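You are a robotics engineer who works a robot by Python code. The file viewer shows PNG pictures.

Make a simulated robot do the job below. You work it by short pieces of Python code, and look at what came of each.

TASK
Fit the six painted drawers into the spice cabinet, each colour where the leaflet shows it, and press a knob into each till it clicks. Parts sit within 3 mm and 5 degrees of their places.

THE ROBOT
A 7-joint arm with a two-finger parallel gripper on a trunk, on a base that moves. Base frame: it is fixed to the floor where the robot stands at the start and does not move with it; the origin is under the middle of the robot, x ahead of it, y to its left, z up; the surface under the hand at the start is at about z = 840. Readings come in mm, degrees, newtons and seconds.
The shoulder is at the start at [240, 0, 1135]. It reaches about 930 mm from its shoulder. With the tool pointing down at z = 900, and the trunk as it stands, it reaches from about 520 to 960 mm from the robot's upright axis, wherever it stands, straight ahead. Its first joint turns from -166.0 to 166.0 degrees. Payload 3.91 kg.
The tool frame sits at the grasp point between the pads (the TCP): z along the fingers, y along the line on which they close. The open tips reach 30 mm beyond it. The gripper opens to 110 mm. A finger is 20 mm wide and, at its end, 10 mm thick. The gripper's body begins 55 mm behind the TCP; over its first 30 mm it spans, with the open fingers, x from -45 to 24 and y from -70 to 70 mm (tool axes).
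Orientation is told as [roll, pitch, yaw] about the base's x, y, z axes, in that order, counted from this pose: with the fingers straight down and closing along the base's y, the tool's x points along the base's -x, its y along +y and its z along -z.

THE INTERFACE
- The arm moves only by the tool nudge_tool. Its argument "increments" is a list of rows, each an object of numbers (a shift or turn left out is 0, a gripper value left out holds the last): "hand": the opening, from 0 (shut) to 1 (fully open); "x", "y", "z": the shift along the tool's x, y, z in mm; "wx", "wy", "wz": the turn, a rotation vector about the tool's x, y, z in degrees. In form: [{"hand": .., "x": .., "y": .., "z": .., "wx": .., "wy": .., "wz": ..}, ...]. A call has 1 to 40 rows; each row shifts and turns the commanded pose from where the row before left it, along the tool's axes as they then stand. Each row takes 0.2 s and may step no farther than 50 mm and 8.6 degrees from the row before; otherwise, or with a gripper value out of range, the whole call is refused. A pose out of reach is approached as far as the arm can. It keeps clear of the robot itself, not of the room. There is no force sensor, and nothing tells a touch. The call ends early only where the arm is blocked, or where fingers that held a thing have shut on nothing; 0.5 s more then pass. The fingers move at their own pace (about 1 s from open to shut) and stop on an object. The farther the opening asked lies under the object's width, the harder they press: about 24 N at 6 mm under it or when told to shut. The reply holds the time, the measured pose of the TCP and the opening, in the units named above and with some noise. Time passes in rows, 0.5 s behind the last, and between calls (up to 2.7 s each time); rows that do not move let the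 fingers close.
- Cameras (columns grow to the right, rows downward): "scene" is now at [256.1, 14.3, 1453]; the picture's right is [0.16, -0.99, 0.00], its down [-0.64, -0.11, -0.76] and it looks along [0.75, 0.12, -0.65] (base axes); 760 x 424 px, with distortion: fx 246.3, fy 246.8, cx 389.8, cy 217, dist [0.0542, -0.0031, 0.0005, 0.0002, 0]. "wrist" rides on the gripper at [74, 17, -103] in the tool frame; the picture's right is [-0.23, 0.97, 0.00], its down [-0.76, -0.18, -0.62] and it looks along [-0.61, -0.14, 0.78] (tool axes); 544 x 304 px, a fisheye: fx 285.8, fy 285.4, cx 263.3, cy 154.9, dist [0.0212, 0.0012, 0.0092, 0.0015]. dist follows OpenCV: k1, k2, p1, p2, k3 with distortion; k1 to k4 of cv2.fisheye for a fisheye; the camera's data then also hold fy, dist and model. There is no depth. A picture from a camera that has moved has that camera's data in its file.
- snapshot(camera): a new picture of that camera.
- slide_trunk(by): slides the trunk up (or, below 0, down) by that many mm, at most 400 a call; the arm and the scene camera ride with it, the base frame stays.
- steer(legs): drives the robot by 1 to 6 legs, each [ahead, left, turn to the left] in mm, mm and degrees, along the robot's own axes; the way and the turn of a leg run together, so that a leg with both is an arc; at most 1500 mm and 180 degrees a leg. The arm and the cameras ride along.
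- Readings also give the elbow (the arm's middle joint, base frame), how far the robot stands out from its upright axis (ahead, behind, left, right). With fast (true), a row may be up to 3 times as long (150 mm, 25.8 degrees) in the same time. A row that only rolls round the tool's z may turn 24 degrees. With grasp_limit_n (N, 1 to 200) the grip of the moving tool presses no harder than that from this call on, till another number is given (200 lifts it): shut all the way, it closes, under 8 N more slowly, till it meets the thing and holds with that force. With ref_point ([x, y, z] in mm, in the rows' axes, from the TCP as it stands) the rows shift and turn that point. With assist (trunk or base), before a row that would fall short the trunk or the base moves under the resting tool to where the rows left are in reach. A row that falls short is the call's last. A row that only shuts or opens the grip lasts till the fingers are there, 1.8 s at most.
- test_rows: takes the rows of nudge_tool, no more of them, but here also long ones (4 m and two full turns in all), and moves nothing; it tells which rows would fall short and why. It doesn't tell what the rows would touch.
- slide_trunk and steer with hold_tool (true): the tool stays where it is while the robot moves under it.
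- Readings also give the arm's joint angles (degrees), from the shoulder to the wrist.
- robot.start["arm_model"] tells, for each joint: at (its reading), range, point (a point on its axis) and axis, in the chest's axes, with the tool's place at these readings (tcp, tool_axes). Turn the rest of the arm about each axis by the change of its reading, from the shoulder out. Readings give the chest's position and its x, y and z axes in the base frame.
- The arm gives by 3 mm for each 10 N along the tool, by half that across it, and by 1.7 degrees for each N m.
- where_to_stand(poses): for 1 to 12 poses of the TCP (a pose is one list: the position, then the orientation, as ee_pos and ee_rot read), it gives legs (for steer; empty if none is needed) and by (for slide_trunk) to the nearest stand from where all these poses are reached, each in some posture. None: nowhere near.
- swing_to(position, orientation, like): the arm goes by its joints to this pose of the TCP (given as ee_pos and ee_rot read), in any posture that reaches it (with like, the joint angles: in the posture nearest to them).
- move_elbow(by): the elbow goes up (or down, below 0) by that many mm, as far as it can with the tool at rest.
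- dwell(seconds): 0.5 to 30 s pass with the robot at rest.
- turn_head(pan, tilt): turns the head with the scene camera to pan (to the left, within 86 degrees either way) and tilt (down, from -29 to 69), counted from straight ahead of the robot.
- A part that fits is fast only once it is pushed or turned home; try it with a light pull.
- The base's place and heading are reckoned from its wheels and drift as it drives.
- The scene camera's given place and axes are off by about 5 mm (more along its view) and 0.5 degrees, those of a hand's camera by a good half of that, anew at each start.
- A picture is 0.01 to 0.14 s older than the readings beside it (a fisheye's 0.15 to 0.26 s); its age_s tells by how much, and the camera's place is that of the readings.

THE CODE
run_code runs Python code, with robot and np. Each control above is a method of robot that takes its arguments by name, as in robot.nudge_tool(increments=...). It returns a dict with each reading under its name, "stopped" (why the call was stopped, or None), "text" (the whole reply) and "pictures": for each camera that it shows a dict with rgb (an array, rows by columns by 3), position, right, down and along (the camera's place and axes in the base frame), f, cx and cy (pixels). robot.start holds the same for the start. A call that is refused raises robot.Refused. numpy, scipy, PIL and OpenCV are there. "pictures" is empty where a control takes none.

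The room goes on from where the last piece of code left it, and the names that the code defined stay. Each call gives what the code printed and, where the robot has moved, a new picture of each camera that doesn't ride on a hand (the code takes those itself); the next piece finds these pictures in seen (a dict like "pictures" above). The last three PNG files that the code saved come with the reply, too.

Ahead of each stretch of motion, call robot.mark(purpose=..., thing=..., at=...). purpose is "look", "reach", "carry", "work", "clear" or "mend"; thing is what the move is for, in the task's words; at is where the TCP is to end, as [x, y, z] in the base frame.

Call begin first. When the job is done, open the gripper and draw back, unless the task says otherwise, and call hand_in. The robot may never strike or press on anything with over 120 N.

Request:
begin()

```text
The code runs in /workdir/runs/start0.
time_s: 0.0
ee_pos: [572.3, -252.2, 1177.6]
ee_rot: [0.0, -0.1, -0.1]
grip_width: 110.2
joint angles: [92.5, 103.4, -61.4, 107.1, 112.7, -112.1, 22.6]
elbow: [256.7, -347.6, 1236.8]
trunk travel left (down, up): [-650.0, 33.0]
robot x, y, heading: [-2.9, -2.0, -0.1]
stands out: [619.0, 340.0, 340.0, 417.0]
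chest position: [140.1, 0.9, 1135.3]
chest axes: [[1.0, 0.0, 0.0], [0.0, 1.0, 0.0], [0.0, 0.0, 1.0]]
head pan, tilt: [9.5, 40.6]
at 0 s; pictures: scene
```

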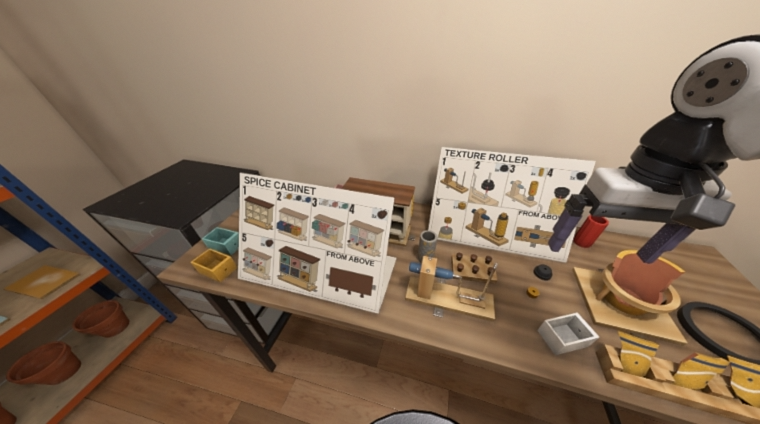

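```python
from PIL import Image
import cv2, json
s=robot.start
print({k:v for k,v in s.items() if k not in('pictures','text')})
p=s['pictures']['scene']
print({k:v for k,v in p.items() if k!='rgb'})
def save(img,name,box=None,sc=2):
    im=Image.fromarray(img)
    if box: im=im.crop(box)
    im=im.resize((int(im.width*sc),int(im.height*sc)),Image.LANCZOS); im.save(name)
save(p['rgb'],'a.png',None,2.2)
save(p['rgb'],'b.png',(170,150,450,330),5)
w=robot.snapshot(camera='wrist')
print(w['text']); print({k:v for k,v in w['pictures']['wrist'].items() if k!='rgb'})
save(w['pictures']['wrist']['rgb'],'c.png',None,2.5)
```

```text
{'stopped': None, 'time_s': 0.0, 'ee_pos': [572.3, -252.2, 1177.6], 'ee_rot': [0.0, -0.1, -0.1], 'grip_width': 110.2, 'joint angles': [92.5, 103.4, -61.4, 107.1, 112.7, -112.1, 22.6], 'elbow': [256.7, -347.6, 1236.8], 'trunk travel left (down, up)': [-650.0, 33.0], 'robot x, y, heading': [-2.9, -2.0, -0.1], 'stands out': [619.0, 340.0, 340.0, 417.0], 'chest position': [140.1, 0.9, 1135.3], 'chest axes': [[1.0, 0.0, 0.0], [0.0, 1.0, 0.0], [0.0, 0.0, 1.0]], 'head pan, tilt': [9.5, 40.6], 'arm_model': {'at': [92.47, 103.36, -61.4, 107.05, 112.67, -112.11, 22.6], 'range': [[-164.0, 164.0], [-66.0, 124.0], [-147.0, 147.0], [2.0, 147.0], [-164.0, 164.0], [-115.0, 115.0], [-172.0, 172.0]], 'point': [[100.0, 0.0, 100.0], [100.0, 0.0, 0.0], [95.5, -105.0, 24.9], [116.0, -347.4, 99.6], [222.3, -338.6, 155.7], [431.7, -251.8, 248.1], [431.8, -251.8, 178.1]], 'axis': [[0.0, 0.0, -1.0], [-0.9991, 0.0431, 0.0], [-0.0419, -0.972, 0.231], [-0.4695, 0.2233, 0.8542], [0.8555, 0.3545, 0.3775], [0.3826, -0.9239, 0.0006], [0.0014, -0.0001, -1.0]], 'slides': [False, False, False, False, False, False, False], 'tcp': [432.0, -251.8, 43.1], 'tool_axes': [[-1.0, 0.0018, -0.0014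], [0.0018, 1.0, -0.0001], [0.0014, -0.0001, -1.0]]}}
{'position': array([ 256.1,   14.3, 1453. ]), 'right': array([ 0.1643, -0.9864,  0.    ]), 'down': array([-0.6415, -0.1068, -0.7596]), 'along': array([ 0.7493,  0.1248, -0.6503]), 'f': 246.3, 'cx': 389.8, 'cy': 217.0, 'fy': 246.8, 'dist': array([ 0.0542, -0.0031,  0.0005,  0.0002,  0.    ]), 'model': 'radial', 'age_s': 0.11}
taken
{'position': array([ 498.4, -235. , 1281. ]), 'right': array([0.2287, 0.9735, 0.0011]), 'down': array([ 0.7604, -0.1793,  0.6242]), 'along': array([ 0.6078, -0.1419, -0.7813]), 'f': 285.8, 'cx': 263.3, 'cy': 154.9, 'fy': 285.4, 'dist': array([0.0212, 0.0012, 0.0092, 0.0015]), 'model': 'fisheye', 'age_s': 0.237}
at 0 s; pictures: a.png, b.png, c.png
```

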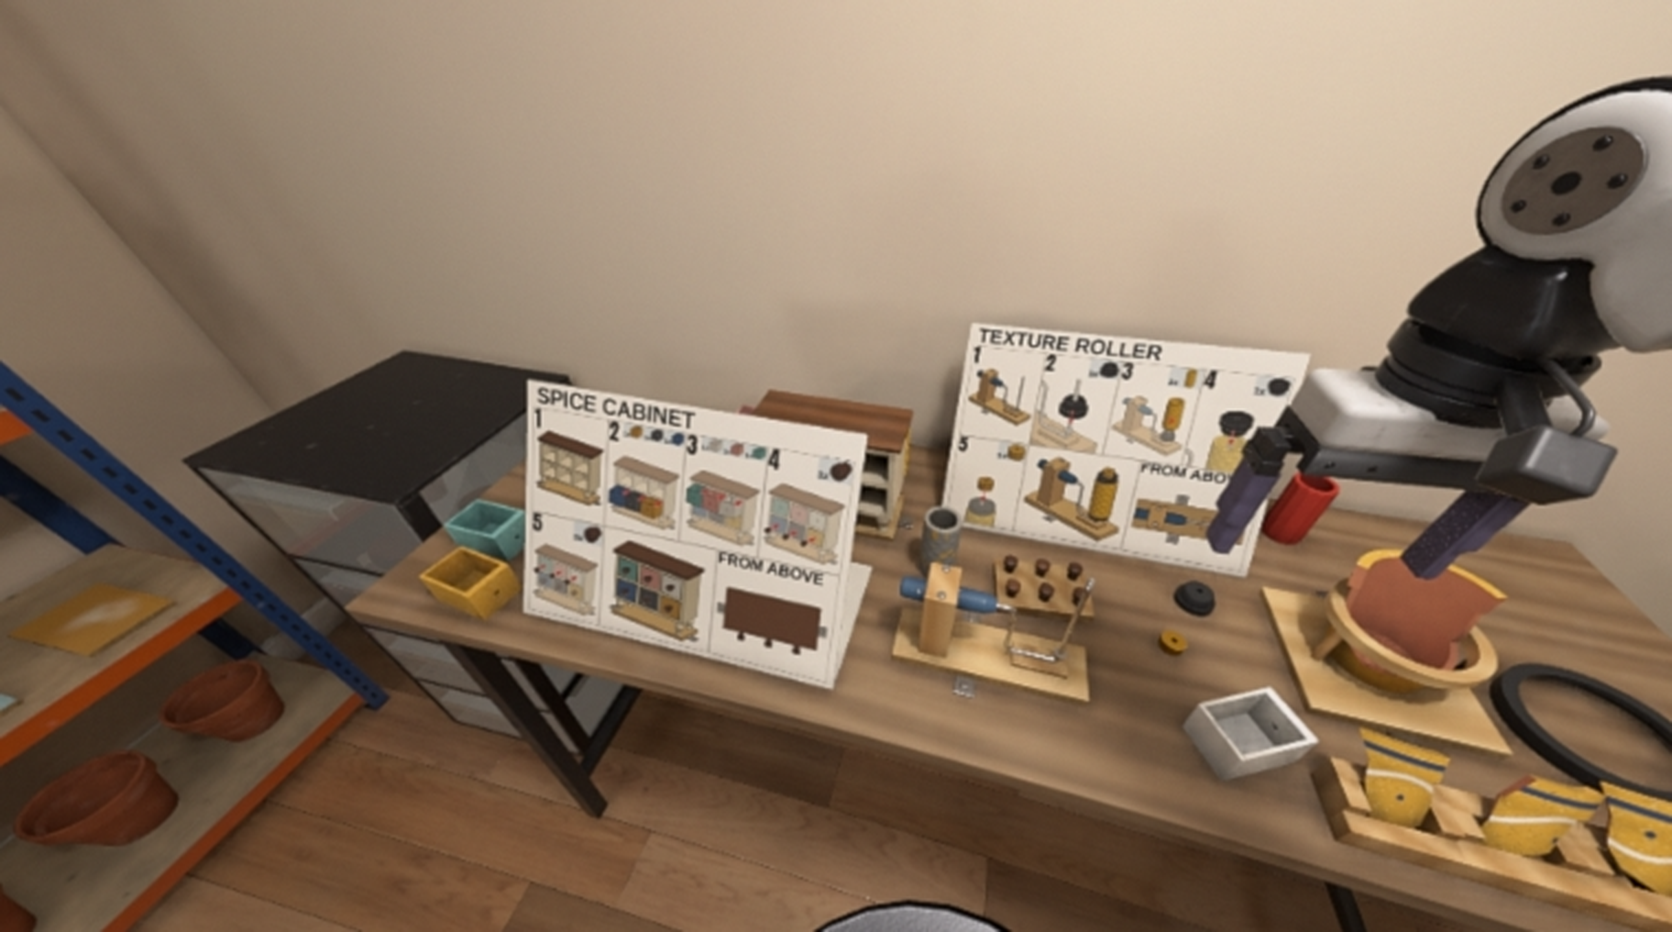

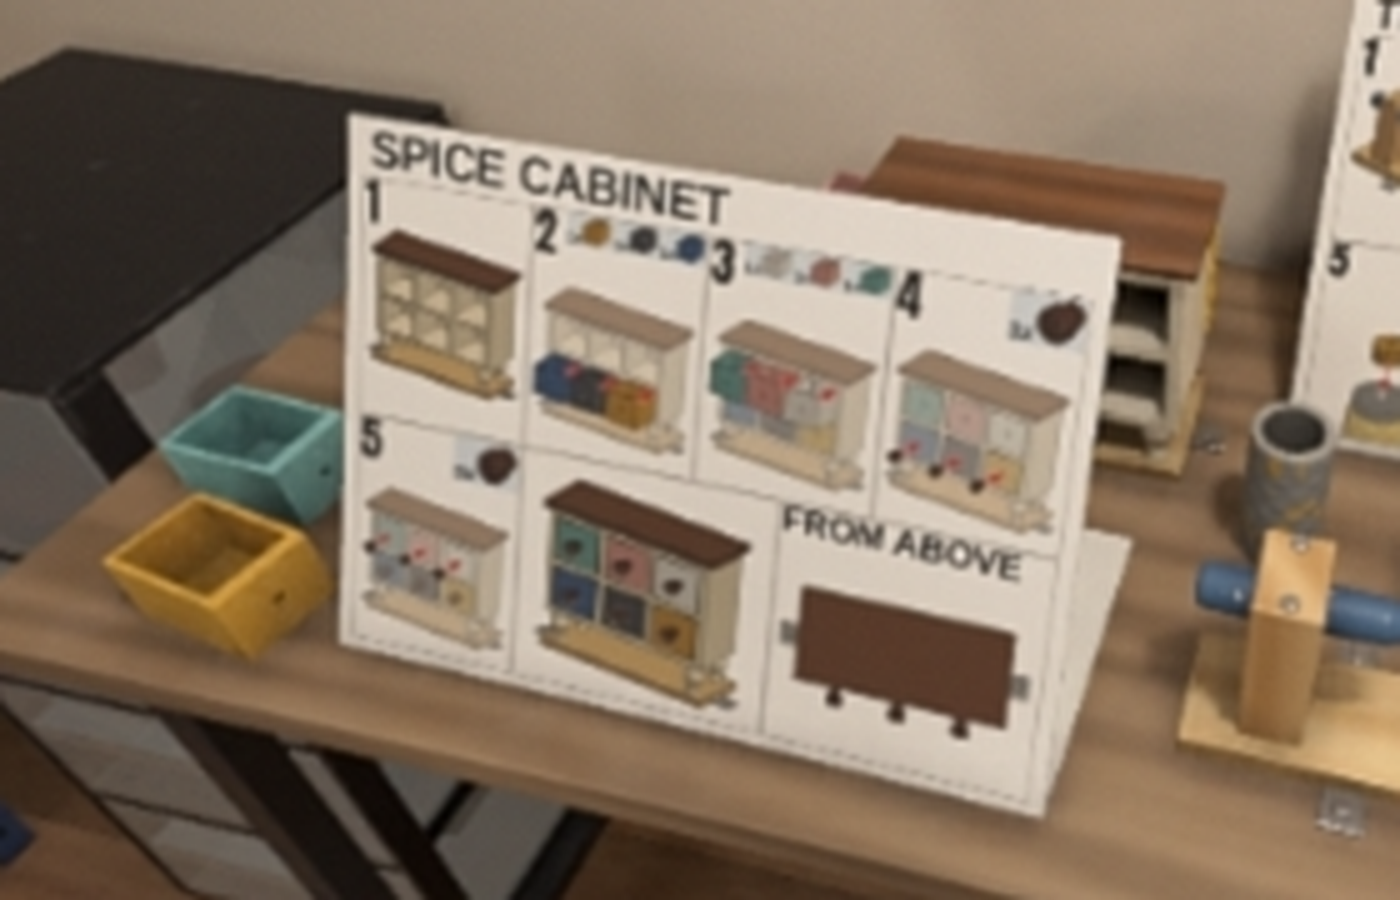

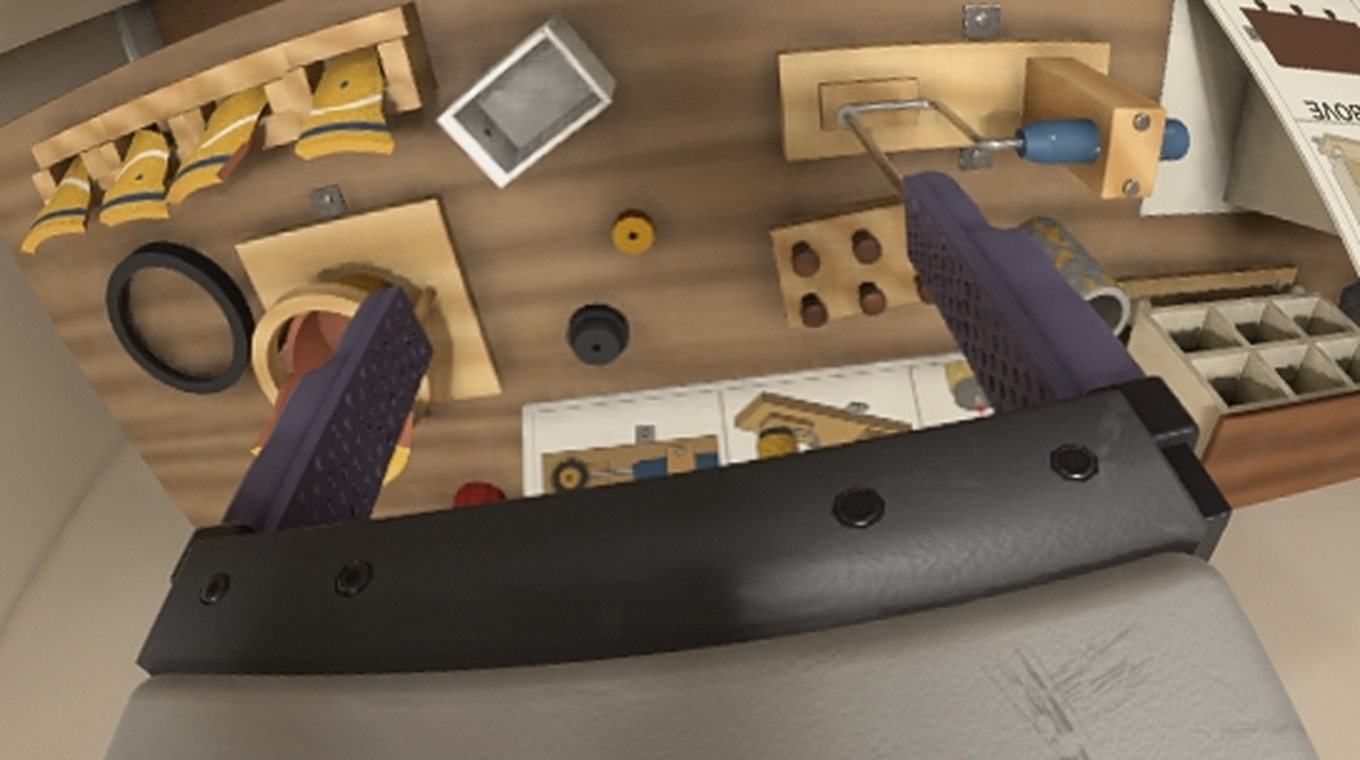

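```python
from scipy.spatial.transform import Rotation as Rot
from scipy.optimize import least_squares
from PIL import ImageDraw
def Kof(c): return np.array([[c['f'],0,c['cx']],[0,c['fy'],c['cy']],[0,0,1.]])
def Rof(c):
    M=np.stack([c['right'],c['down'],c['along']],1).astype(float)
    U,_,V=np.linalg.svd(M); return U@V
def ray(c,uv):
    uv=np.array(uv,float).reshape(-1,1,2)
    if c['model']=='fisheye': n=cv2.fisheye.undistortPoints(uv,Kof(c),np.array(c['dist'],float))
    else: n=cv2.undistortPointsIter(uv,Kof(c),np.array(c['dist'],float),None,None,(3,100,1e-9))
    n=n.reshape(-1,2); d=np.c_[n,np.ones(len(n))]@Rof(c).T
    return d/np.linalg.norm(d,axis=1,keepdims=True)
def onz(c,uv,z):
    d=ray(c,uv); o=np.array(c['position'],float)
    return np.squeeze(o+d*((z-o[2])/d[:,2])[:,None])
def proj(c,P):
    P=np.array(P,float).reshape(-1,3); q=(P-c['position'])@Rof(c)
    if c['model']=='fisheye':
        r=np.hypot(q[:,0],q[:,1]); th=np.arctan2(r,q[:,2]); k=c['dist']
        td=th*(1+k[0]*th**2+k[1]*th**4+k[2]*th**6+k[3]*th**8); s=td/np.maximum(r,1e-9)
        return np.c_[c['f']*q[:,0]*s+c['cx'],c['fy']*q[:,1]*s+c['cy']]
    x=q[:,0]/q[:,2];y=q[:,1]/q[:,2];r2=x*x+y*y;k1,k2,p1,p2,k3=c['dist']
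    f=1+k1*r2+k2*r2**2+k3*r2**3
    return np.c_[c['f']*(x*f+2*p1*x*y+p2*(r2+2*x*x))+c['cx'],c['fy']*(y*f+p1*(r2+2*y*y)+2*p2*x*y)+c['cy']]
def tri(obs):
    A=np.zeros((3,3));b=np.zeros(3)
    for c,uv in obs:
        d=ray(c,uv)[0];M=np.eye(3)-np.outer(d,d);A+=M;b+=M@c['position']
    P=np.linalg.solve(A,b)
    return P,[np.round(proj(c,P)[0]-uv,1) for c,uv in obs]
def snap(cam,n=4):
    ps=[robot.snapshot(camera=cam)['pictures'][cam] for i in range(n)]
    c=dict(ps[-1]); c['rgb']=np.mean([p['rgb'].astype(float) for p in ps],0).round().astype(np.uint8)
    for k in('position','right','down','along'): c[k]=np.mean([p[k] for p in ps],0)
    return c
def crop(c,name,box,sc=6,pts=None,lines=None,grid=True,gain=1.0):
    img=c['rgb'] if isinstance(c,dict) else c
    if gain!=1: img=(255*(img/255.)**(1/gain)).astype(np.uint8)
    x0,y0,x1,y1=box
    im=Image.fromarray(img).crop(box); im=im.resize((int(im.width*sc),int(im.height*sc)),Image.BICUBIC)
    d=ImageDraw.Draw(im); T=lambda u,v:((u-x0+.5)*sc,(v-y0+.5)*sc)
    if grid:
        st=10 if sc>=5 else 20
        for u in range((x0//st+1)*st,x1,st):
            X=T(u,0)[0]; d.line([(X,0),(X,8)],fill=(0,255,0)); d.text((X-8,9),str(u),fill=(0,255,0))
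            for v in range((y0//st+1)*st,y1,st):
                Y=T(0,v)[1]; d.rectangle([X-.5,Y-.5,X+.5,Y+.5],fill=(0,255,0))
        for v in range((y0//st+1)*st,y1,st):
            Y=T(0,v)[1]; d.line([(0,Y),(8,Y)],fill=(0,255,0)); d.text((10,Y-5),str(v),fill=(0,255,0))
    if pts is not None:
        for u,v in pts:
            X,Y=T(u,v); d.ellipse([X-3,Y-3,X+3,Y+3],outline=(255,0,0))
    if lines is not None:
        for a,b in lines:
            uv=proj(c,np.linspace(a,b,10)); d.line([T(*q) for q in uv],fill=(255,0,255))
    im.save(name)
np.set_printoptions(precision=1,suppress=True,linewidth=160)
S0=snap('scene',6); W0=snap('wrist',6)
print(S0['position'],W0['position'])
crop(S0,'a.png',(320,160,520,330),7)
crop(W0,'b.png',(380,0,544,220),6)
crop(S0,'c.png',(150,160,330,310),7)
print(robot.snapshot(camera='scene').keys())
```

```text
[ 256.1   14.3 1453. ] [ 498.4 -235.  1281. ]
dict_keys(['stopped', 'text', 'taken', 'pictures'])
at 0 s; pictures: a.png, b.png, c.png
```

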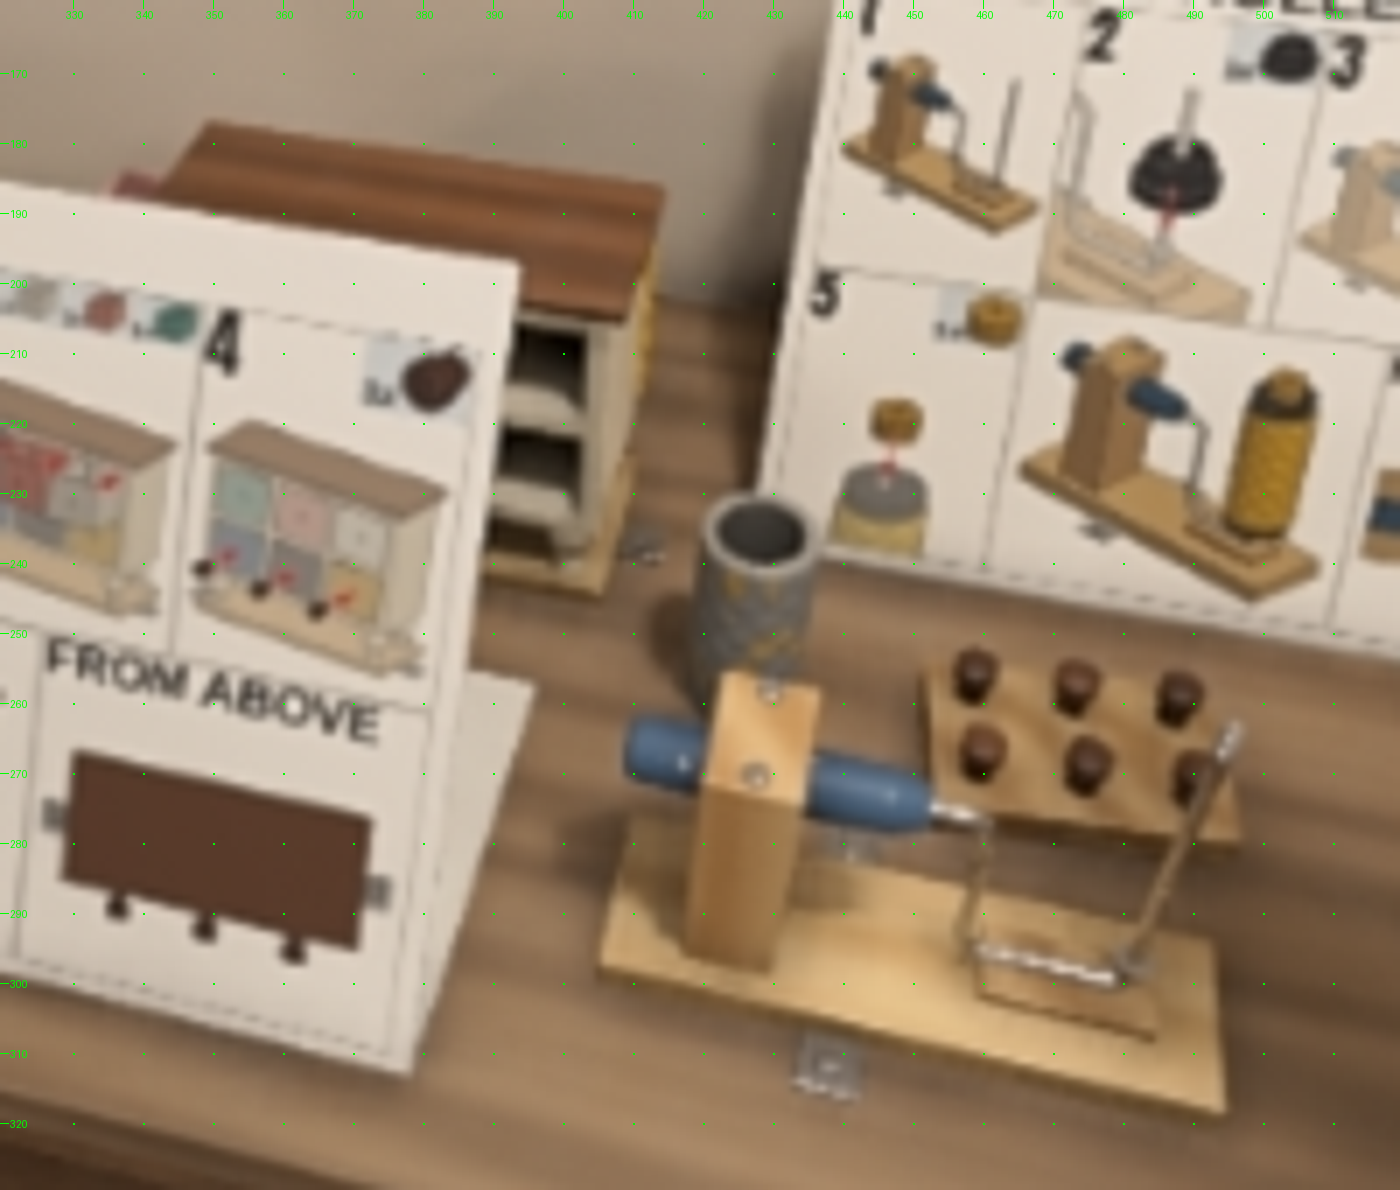

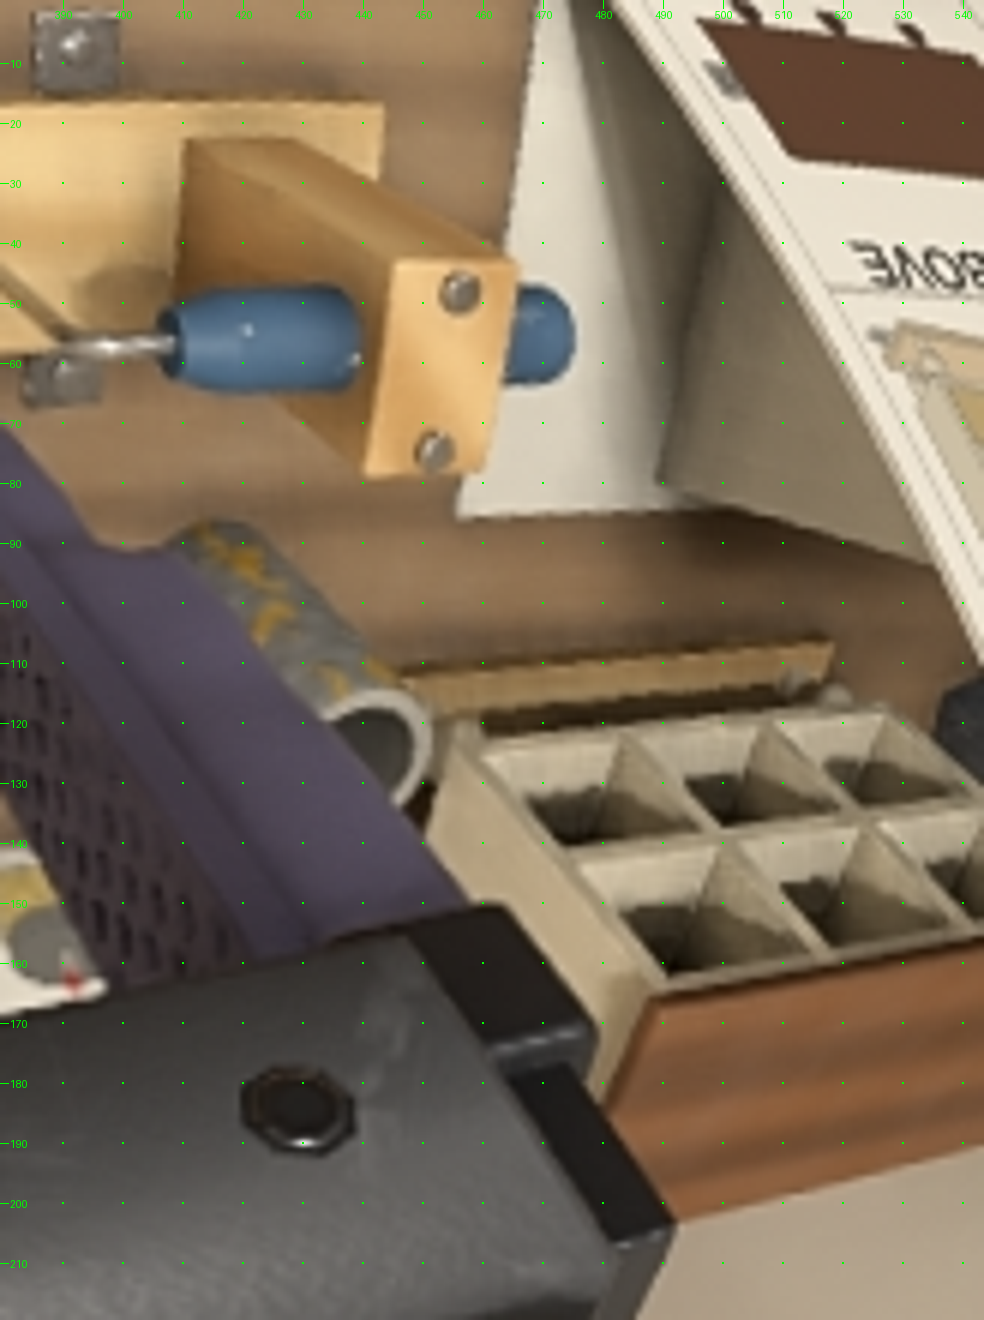

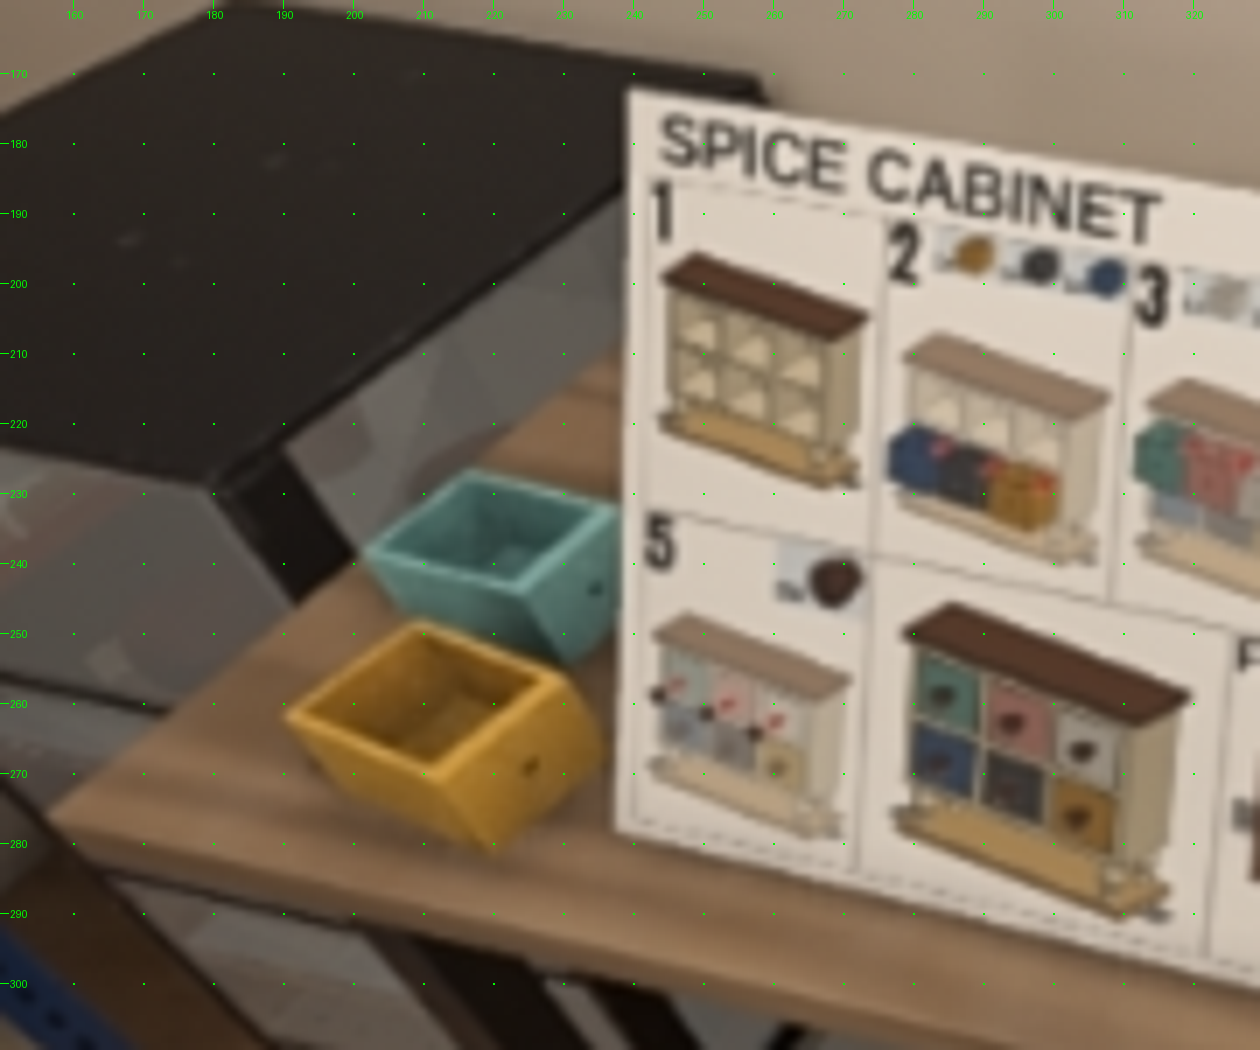

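```python
for n,a,b in [('roller base near left',(405,298),(443.5,16.5)),('leaflet base far right',(395.7,257),(455.5,85.5)),('cab top front right',(408.5,204),(489,165.5)),('post top near left',(420,272),(465.5,42.5)),('post screw1',(427.5,270.3),(456,48)),('post screw2',(429.6,258),(452,74.5)),('yellow nut',(533.3,291.3),(252.8,94))]:
    print(n,tri([(S0,a),(W0,b)]))
for n,a in [('table near left',(156,276)),('table edge',(600,397)),('table left edge far',(238,209)),('table far',(420,201)),('leaf bl',(237,278.5)),('leaf br',(378,313)),('leaf base far r',(395.7,257)),('cab base fr',(405,245)),('cab base br',(410,226)),('yellow bottom',(220,281.5)),('teal bottom',(231,254)),('roller leaf bl',(427,238)),('roller leaf br',(567,262)),('grey roller',(425,258))]:
    print(n,onz(S0,a,840))
crop(S0,'a.png',(520,270,640,370),10)
crop(W0,'b.png',(160,0,280,110),10)
crop(W0,'c.png',(290,50,400,150),10)
```

```text
roller base near left (array([618.4,  33.2, 859.4]), [array([0.1, 0.5]), array([0.5, 0.6])])
leaflet base far right (array([758.9,  78.6, 848.8]), [array([0.2, 1.2]), array([0.9, 1.7])])
cab top front right (array([ 810.6,   52.7, 1019.5]), [array([-0. ,  2.3]), array([1.3, 3.9])])
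post top near left (array([625.5,   2. , 966.9]), [array([0.2, 1. ]), array([0.9, 1.5])])
post screw1 (array([630.6, -15.3, 970.5]), [array([0.3, 1. ]), array([1. , 1.6])])
post screw2 (array([667.5, -18.6, 971.9]), [array([0.3, 1.2]), array([1.1, 1.9])])
yellow nut (array([ 692.3, -297.6,  871. ]), [array([-0.2, -0.2]), array([-0.3, -0.2])])
table near left [593.6 755.9 840. ]
table edge [ 485.9 -374.4  840. ]
table left edge far [912.6 724.  840. ]
table far [1083.1   25.4  840. ]
leaf bl [618.2 526.  840. ]
leaf br [577.2  99.1 840. ]
leaf base far r [771.   80.8 840. ]
cab base fr [827.7  57.5 840. ]
cab base br [924.6  50.5 840. ]
yellow bottom [602.  566.6 840. ]
teal bottom [700.2 603.1 840. ]
roller leaf bl [873.2 -14.  840. ]
roller leaf br [ 842.3 -442.1  840. ]
grey roller [782.5 -12.1 840. ]
at 0 s; pictures: a.png, b.png, c.png
```

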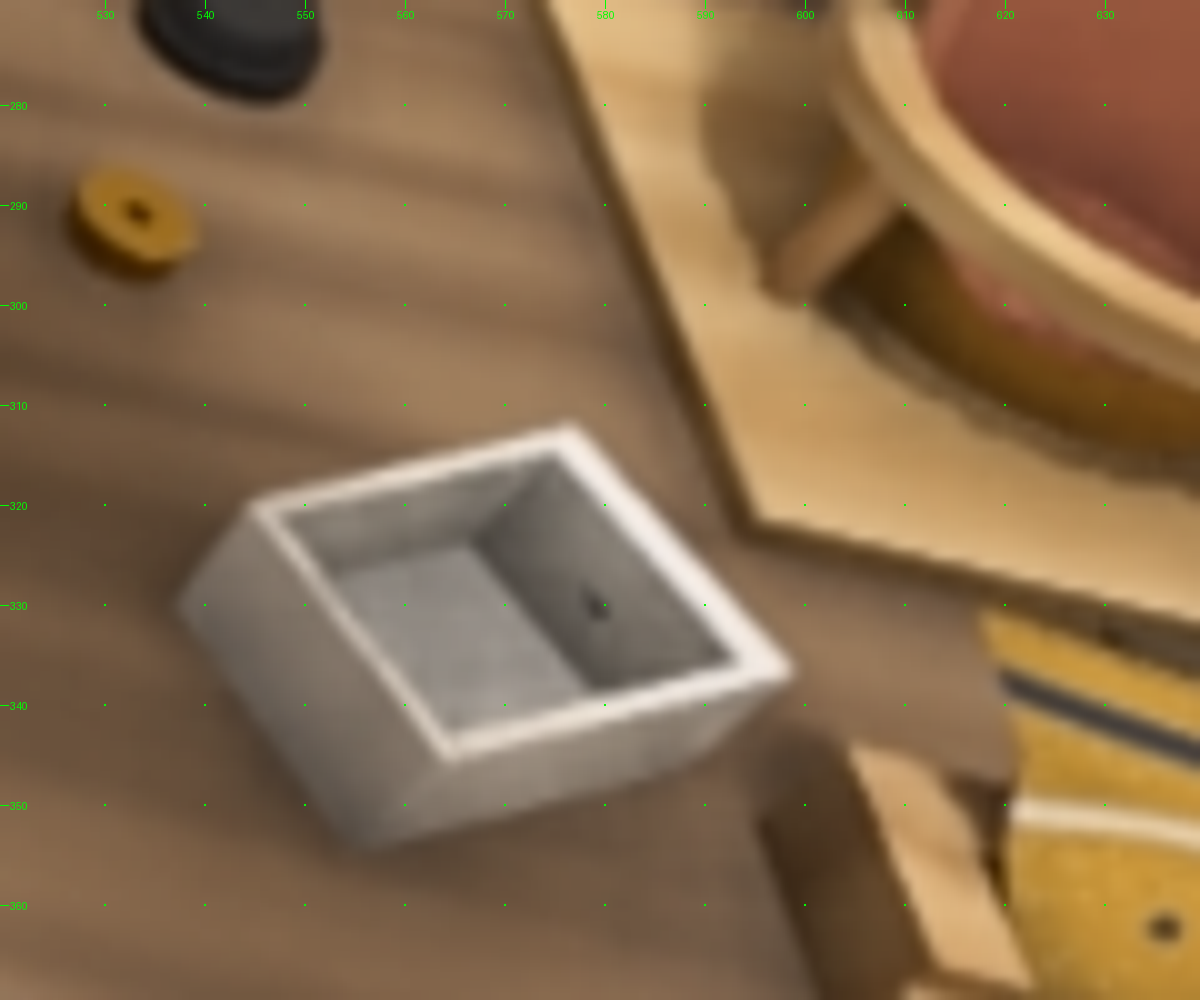

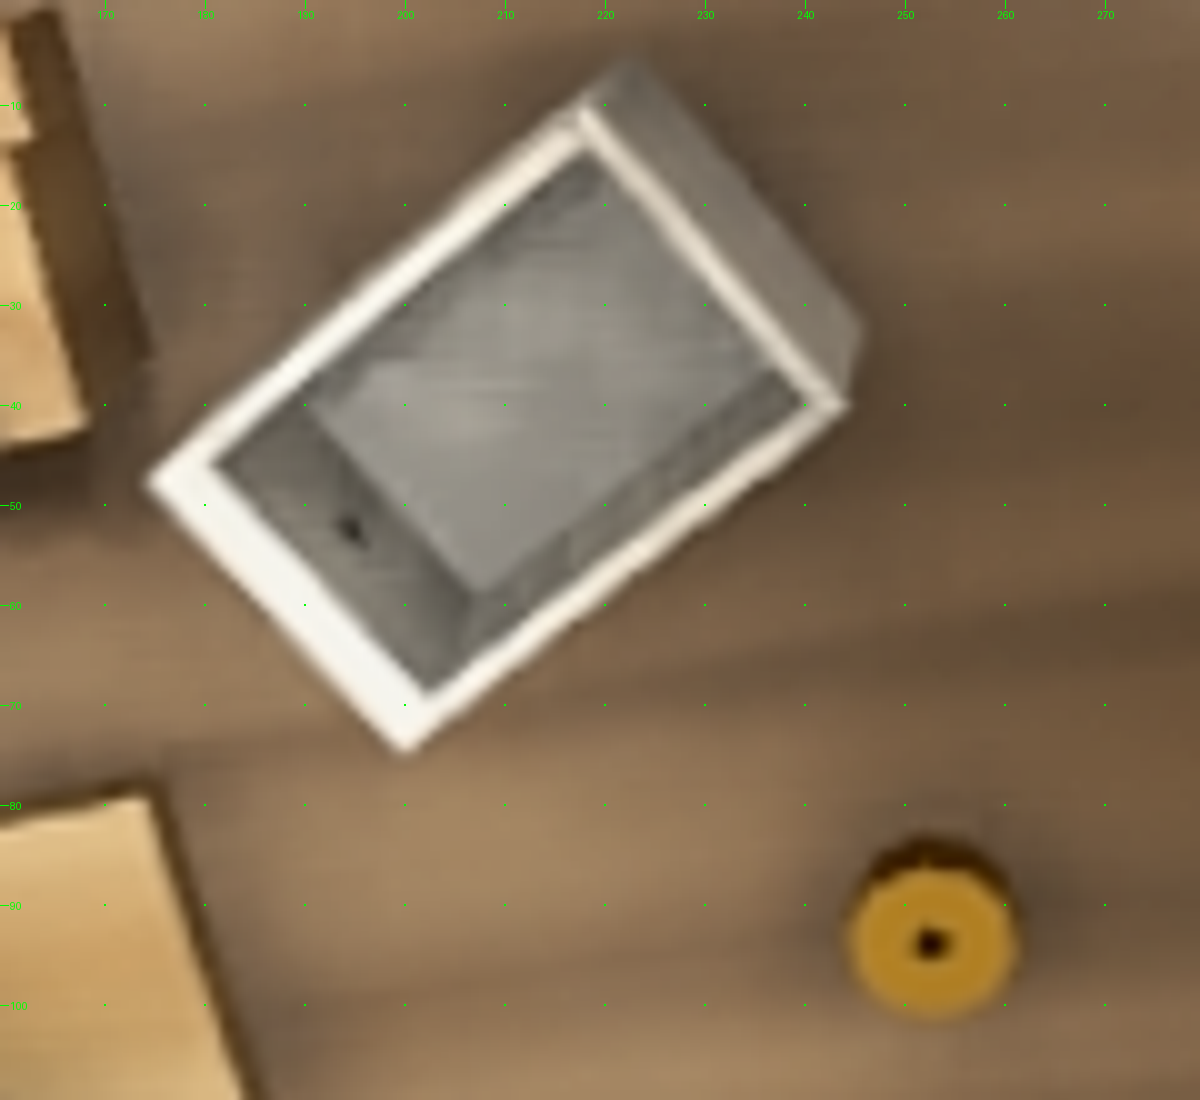

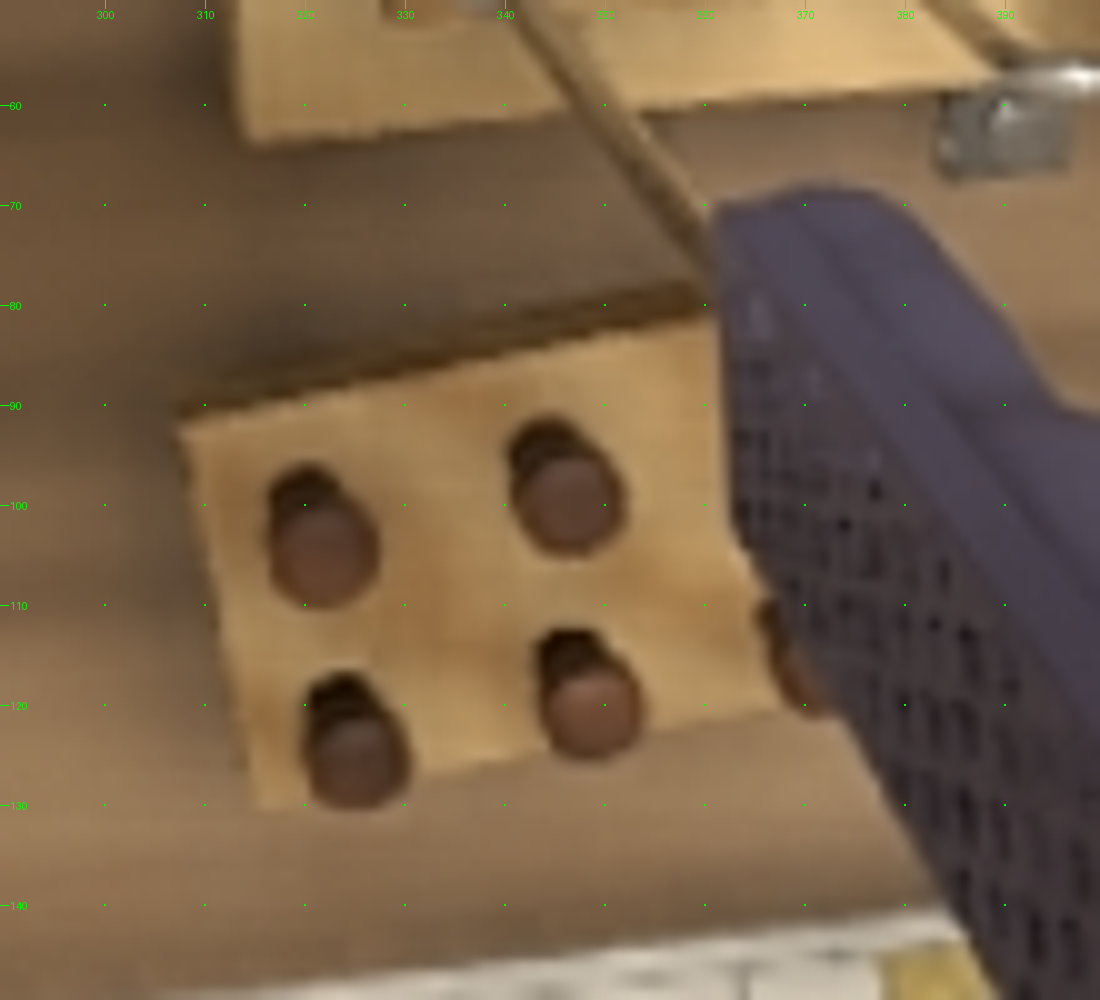

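```python
pts=[]
for n,a,b in [('w back L',(544.2,319.7),(244.7,40)),('w back R',(564,345.7),(217,9.7)),('w front R',(599.3,337),(173.7,47.7)),('w front L',(577,311.7),(199.8,75.2)),('w back bot L',(537,330),(246,31.5)),('w back bot R',(555.5,355),(222.5,5)),('hole',(579,330),(194.4,52.2)),('knob far r',(488,258.3),(325.2,125.5)),('knob far m',(473.5,256.5),(348.6,120.5)),('knob near m',(475,267.5),(346.7,100))]:
    P,e=tri([(S0,a),(W0,b)]);pts.append(P);print(n,P,e)
print([np.linalg.norm(pts[i]-pts[(i+1)%4]) for i in range(4)])
# leaflet top: assume in the plane through the side edge
bl=onz(S0,(237,278.5),843);br=onz(S0,(378,313),843);print(bl,br)
u=(bl-br)/np.linalg.norm(bl-br)
for a,p in(((239,172),bl),((393.7,196.7),br)):
    d=ray(S0,a)[0];t=((p-S0['position'])@u)/(d@u);print(S0['position']+t*d)
for z in (1080,1100,1120):print(onz(S0,[(239,172),(393.7,196.7)],z))
for z in (1000,1010,1020):print(onz(S0,[(349,176.7),(414.5,186),(408.5,204)],z))
print(onz(W0,[(518.5,106),(446,112.5),(540,112),(489,80),(500,84.5)],845))
crop(W0,'a.png',(440,70,544,210),9,gain=1.3)
```

```text
w back L [ 594.9 -283.1  904.1] [array([-0.2, -0.2]), array([-0.3, -0.2])]
w back R [ 546.1 -308.   898.8] [array([-0.3, -0.2]), array([-0.3, -0.2])]
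w front R [ 577.8 -382.2  903.3] [array([-1.2, -0.8]), array([-1.4, -0.5])]
w front L [ 626.2 -357.5  909.3] [array([-0.6, -0.5]), array([-0.8, -0.5])]
w back bot L [ 594.3 -284.1  857. ] [array([-0.4, -0.4]), array([-0.5, -0.4])]
w back bot R [ 546.1 -307.9  853.9] [array([-0.9, -0.8]), array([-1.2, -0.6])]
hole [ 598.5 -362.5  881.6] [array([-0.8, -0.6]), array([-0.9, -0.5])]
knob far r [ 769.5 -191.6  887.5] [array([0.2, 0.7]), array([0.6, 1. ])]
knob far m [ 768.7 -151.   887.4] [array([0.2, 0.8]), array([0.7, 1.3])]
knob near m [ 729.  -151.6  887. ] [array([0.3, 0.7]), array([0.7, 1.1])]
[np.float64(55.06386792677893), np.float64(80.84823161764528), np.float64(54.69574658228723), np.float64(80.87262408314352)]
[616.5 523.5 843. ] [575.6  98.7 843. ]
[ 770.4  508.7 1107.3]
[ 730.3   83.8 1106.5]
[[ 811.1  547.9 1080. ]
 [ 766.7   89.2 1080. ]]
[[ 781.4  519.3 1100. ]
 [ 739.3   85.1 1100. ]]
[[ 751.6  490.6 1120. ]
 [ 711.9   81.1 1120. ]]
[[ 967.2  276.8 1000. ]
 [ 946.8   46.5 1000. ]
 [ 846.6   55.5 1000. ]]
[[ 951.5  271.  1010. ]
 [ 931.5   45.8 1010. ]
 [ 833.5   54.6 1010. ]]
[[ 935.8  265.2 1020. ]
 [ 916.3   45.1 1020. ]
 [ 820.5   53.7 1020. ]]
[[832.1 273.1 845. ]
 [815.8  64.3 845. ]
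 [861.5 361.1 845. ]
 [755.3 163.  845. ]
 [769.4 197.  845. ]]
at 0 s; pictures: a.png
```

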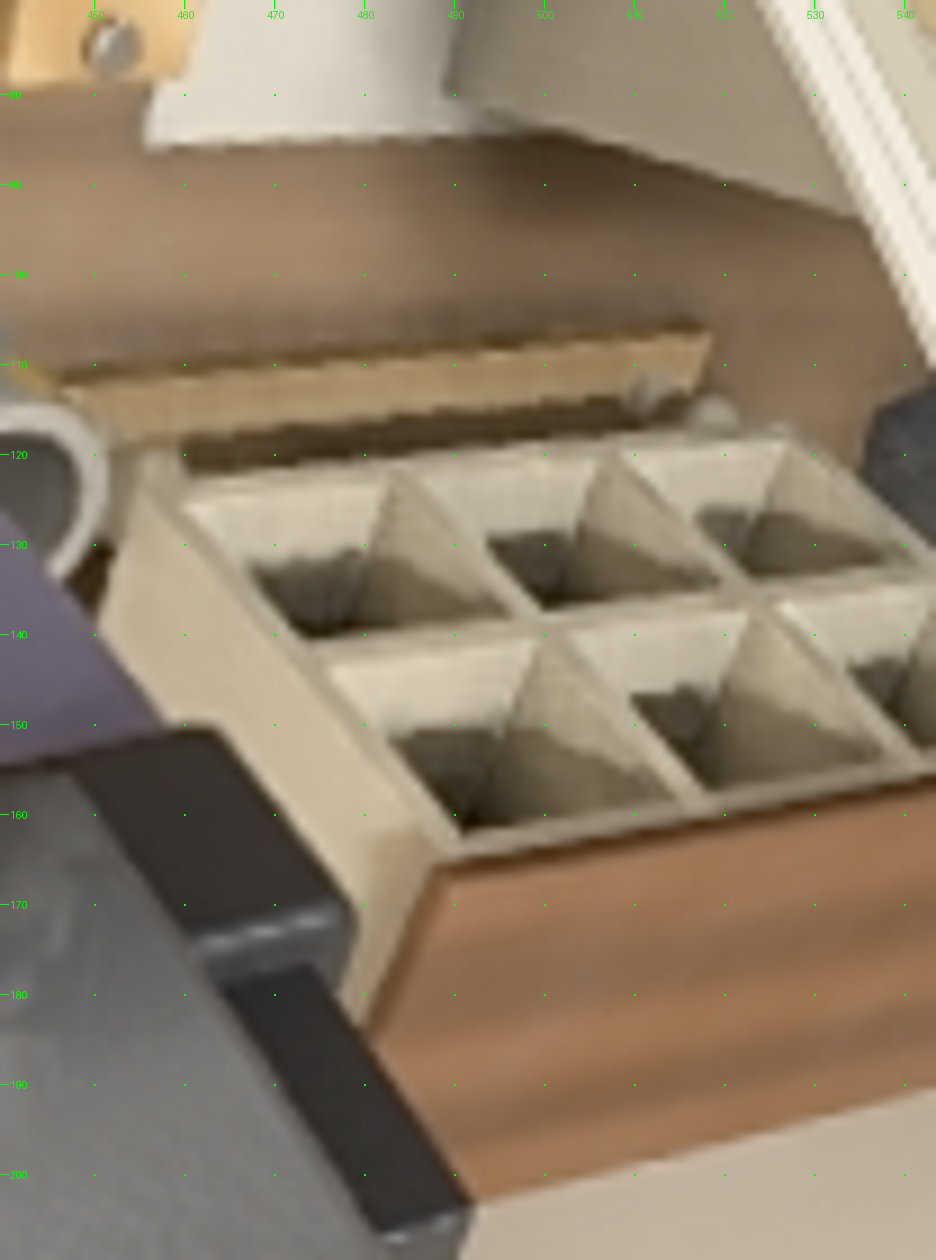

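```python
AM=robot.start['arm_model']
R0=np.diag([-1.,1,-1])
def Rrpy(r): return Rot.from_euler('xyz',r,degrees=True).as_matrix()@R0
def rpy(R): return Rot.from_matrix(R@R0.T).as_euler('xyz',degrees=True)
_ax=[np.array(a)/np.linalg.norm(a) for a in AM['axis']];_pt=[np.array(p) for p in AM['point']];_at=np.array(AM['at']);RNG=np.array(AM['range'])
def rotm(a,t):
    K=np.array([[0,-a[2],a[1]],[a[2],0,-a[0]],[-a[1],a[0],0]]);return np.eye(3)+np.sin(t)*K+(1-np.cos(t))*K@K
def fk(q,chest,CR=np.eye(3)):
    R=CR.copy();t=np.array(chest,float);P=[];A=[]
    for i in range(7):
        P.append(R@_pt[i]+t);A.append(R@_ax[i])
        Ri=rotm(_ax[i],np.radians(q[i]-_at[i]));t=t+R@(_pt[i]-Ri@_pt[i]);R=R@Ri
    return R@np.array(AM['tcp'])+t,R@np.array(AM['tool_axes']).T,np.array(P),np.array(A)
print(fk(s['joint angles'],s['chest position'])[:3])
print(fk([0,0,0,2,0,0,0],[0,0,0])[2],fk([0,90,0,147,0,0,0],[0,0,0])[2])
crop(S0,'a.png',(0,140,330,424),4,gain=1.4)
crop(S0,'b.png',(540,20,760,280),4.5,gain=1.5)
f=onz(S0,(207,329),0);print(f)
d=ray(S0,(84,209))[0];t=np.linalg.norm((f-S0['position'])[:2])/np.linalg.norm(d[:2]);print(S0['position']+t*d)
for z in(600,700,800):print(onz(S0,[(84,209),(183,160),(258,170),(180,229)],z))
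print(onz(S0,[(172,320),(272,370),(50,424),(612,420)],0))
```

```text
(array([ 571.9, -250.7, 1178.5]), array([[-1.,  0.,  0.],
       [ 0.,  1., -0.],
       [-0., -0., -1.]]), array([[ 240.1,    0.9, 1235.3],
       [ 240.1,    0.9, 1135.3],
       [ 235.5, -104.1, 1160.3],
       [ 255.9, -346.4, 1235.1],
       [ 362.2, -337.6, 1291.2],
       [ 571.6, -250.6, 1383.5],
       [ 571.7, -250.6, 1313.5]]))
[[ 100.     0.   100. ]
 [ 100.     0.     0. ]
 [  99.9    0.  -108. ]
 [ 135.2   -0.  -360. ]
 [ 103.9   -0.  -476.4]
 [ 112.5    0.  -721.1]
 [ 114.9    0.  -791. ]] [[100.    0.  100. ]
 [100.    0.    0. ]
 [208.    0.   -0.1]
 [460.   -0.   35.2]
 [382.6  -0.  127.5]
 [177.3   0.  260.9]
 [118.6   0.  299. ]]
[ 775.3 1174.2    0. ]
[ 780.5 1171.8  884.4]
[[1042.8 1750.7  600. ]
 [1603.5 1696.5  600. ]
 [1571.4 1130.1  600. ]
 [ 982.8 1173.2  600. ]]
[[ 950.6 1547.2  700. ]
 [1445.5 1499.3  700. ]
 [1417.2  999.3  700. ]
 [ 897.6 1037.3  700. ]]
[[ 858.3 1343.6  800. ]
 [1287.6 1302.   800. ]
 [1263.   868.5  800. ]
 [ 812.4  901.5  800. ]]
[[ 796.2 1411.8    0. ]
 [ 633.3  694.8    0. ]
 [ 322.5 1527.7   -0. ]
 [ 719.4 -916.4    0. ]]
at 0 s; pictures: a.png, b.png
```

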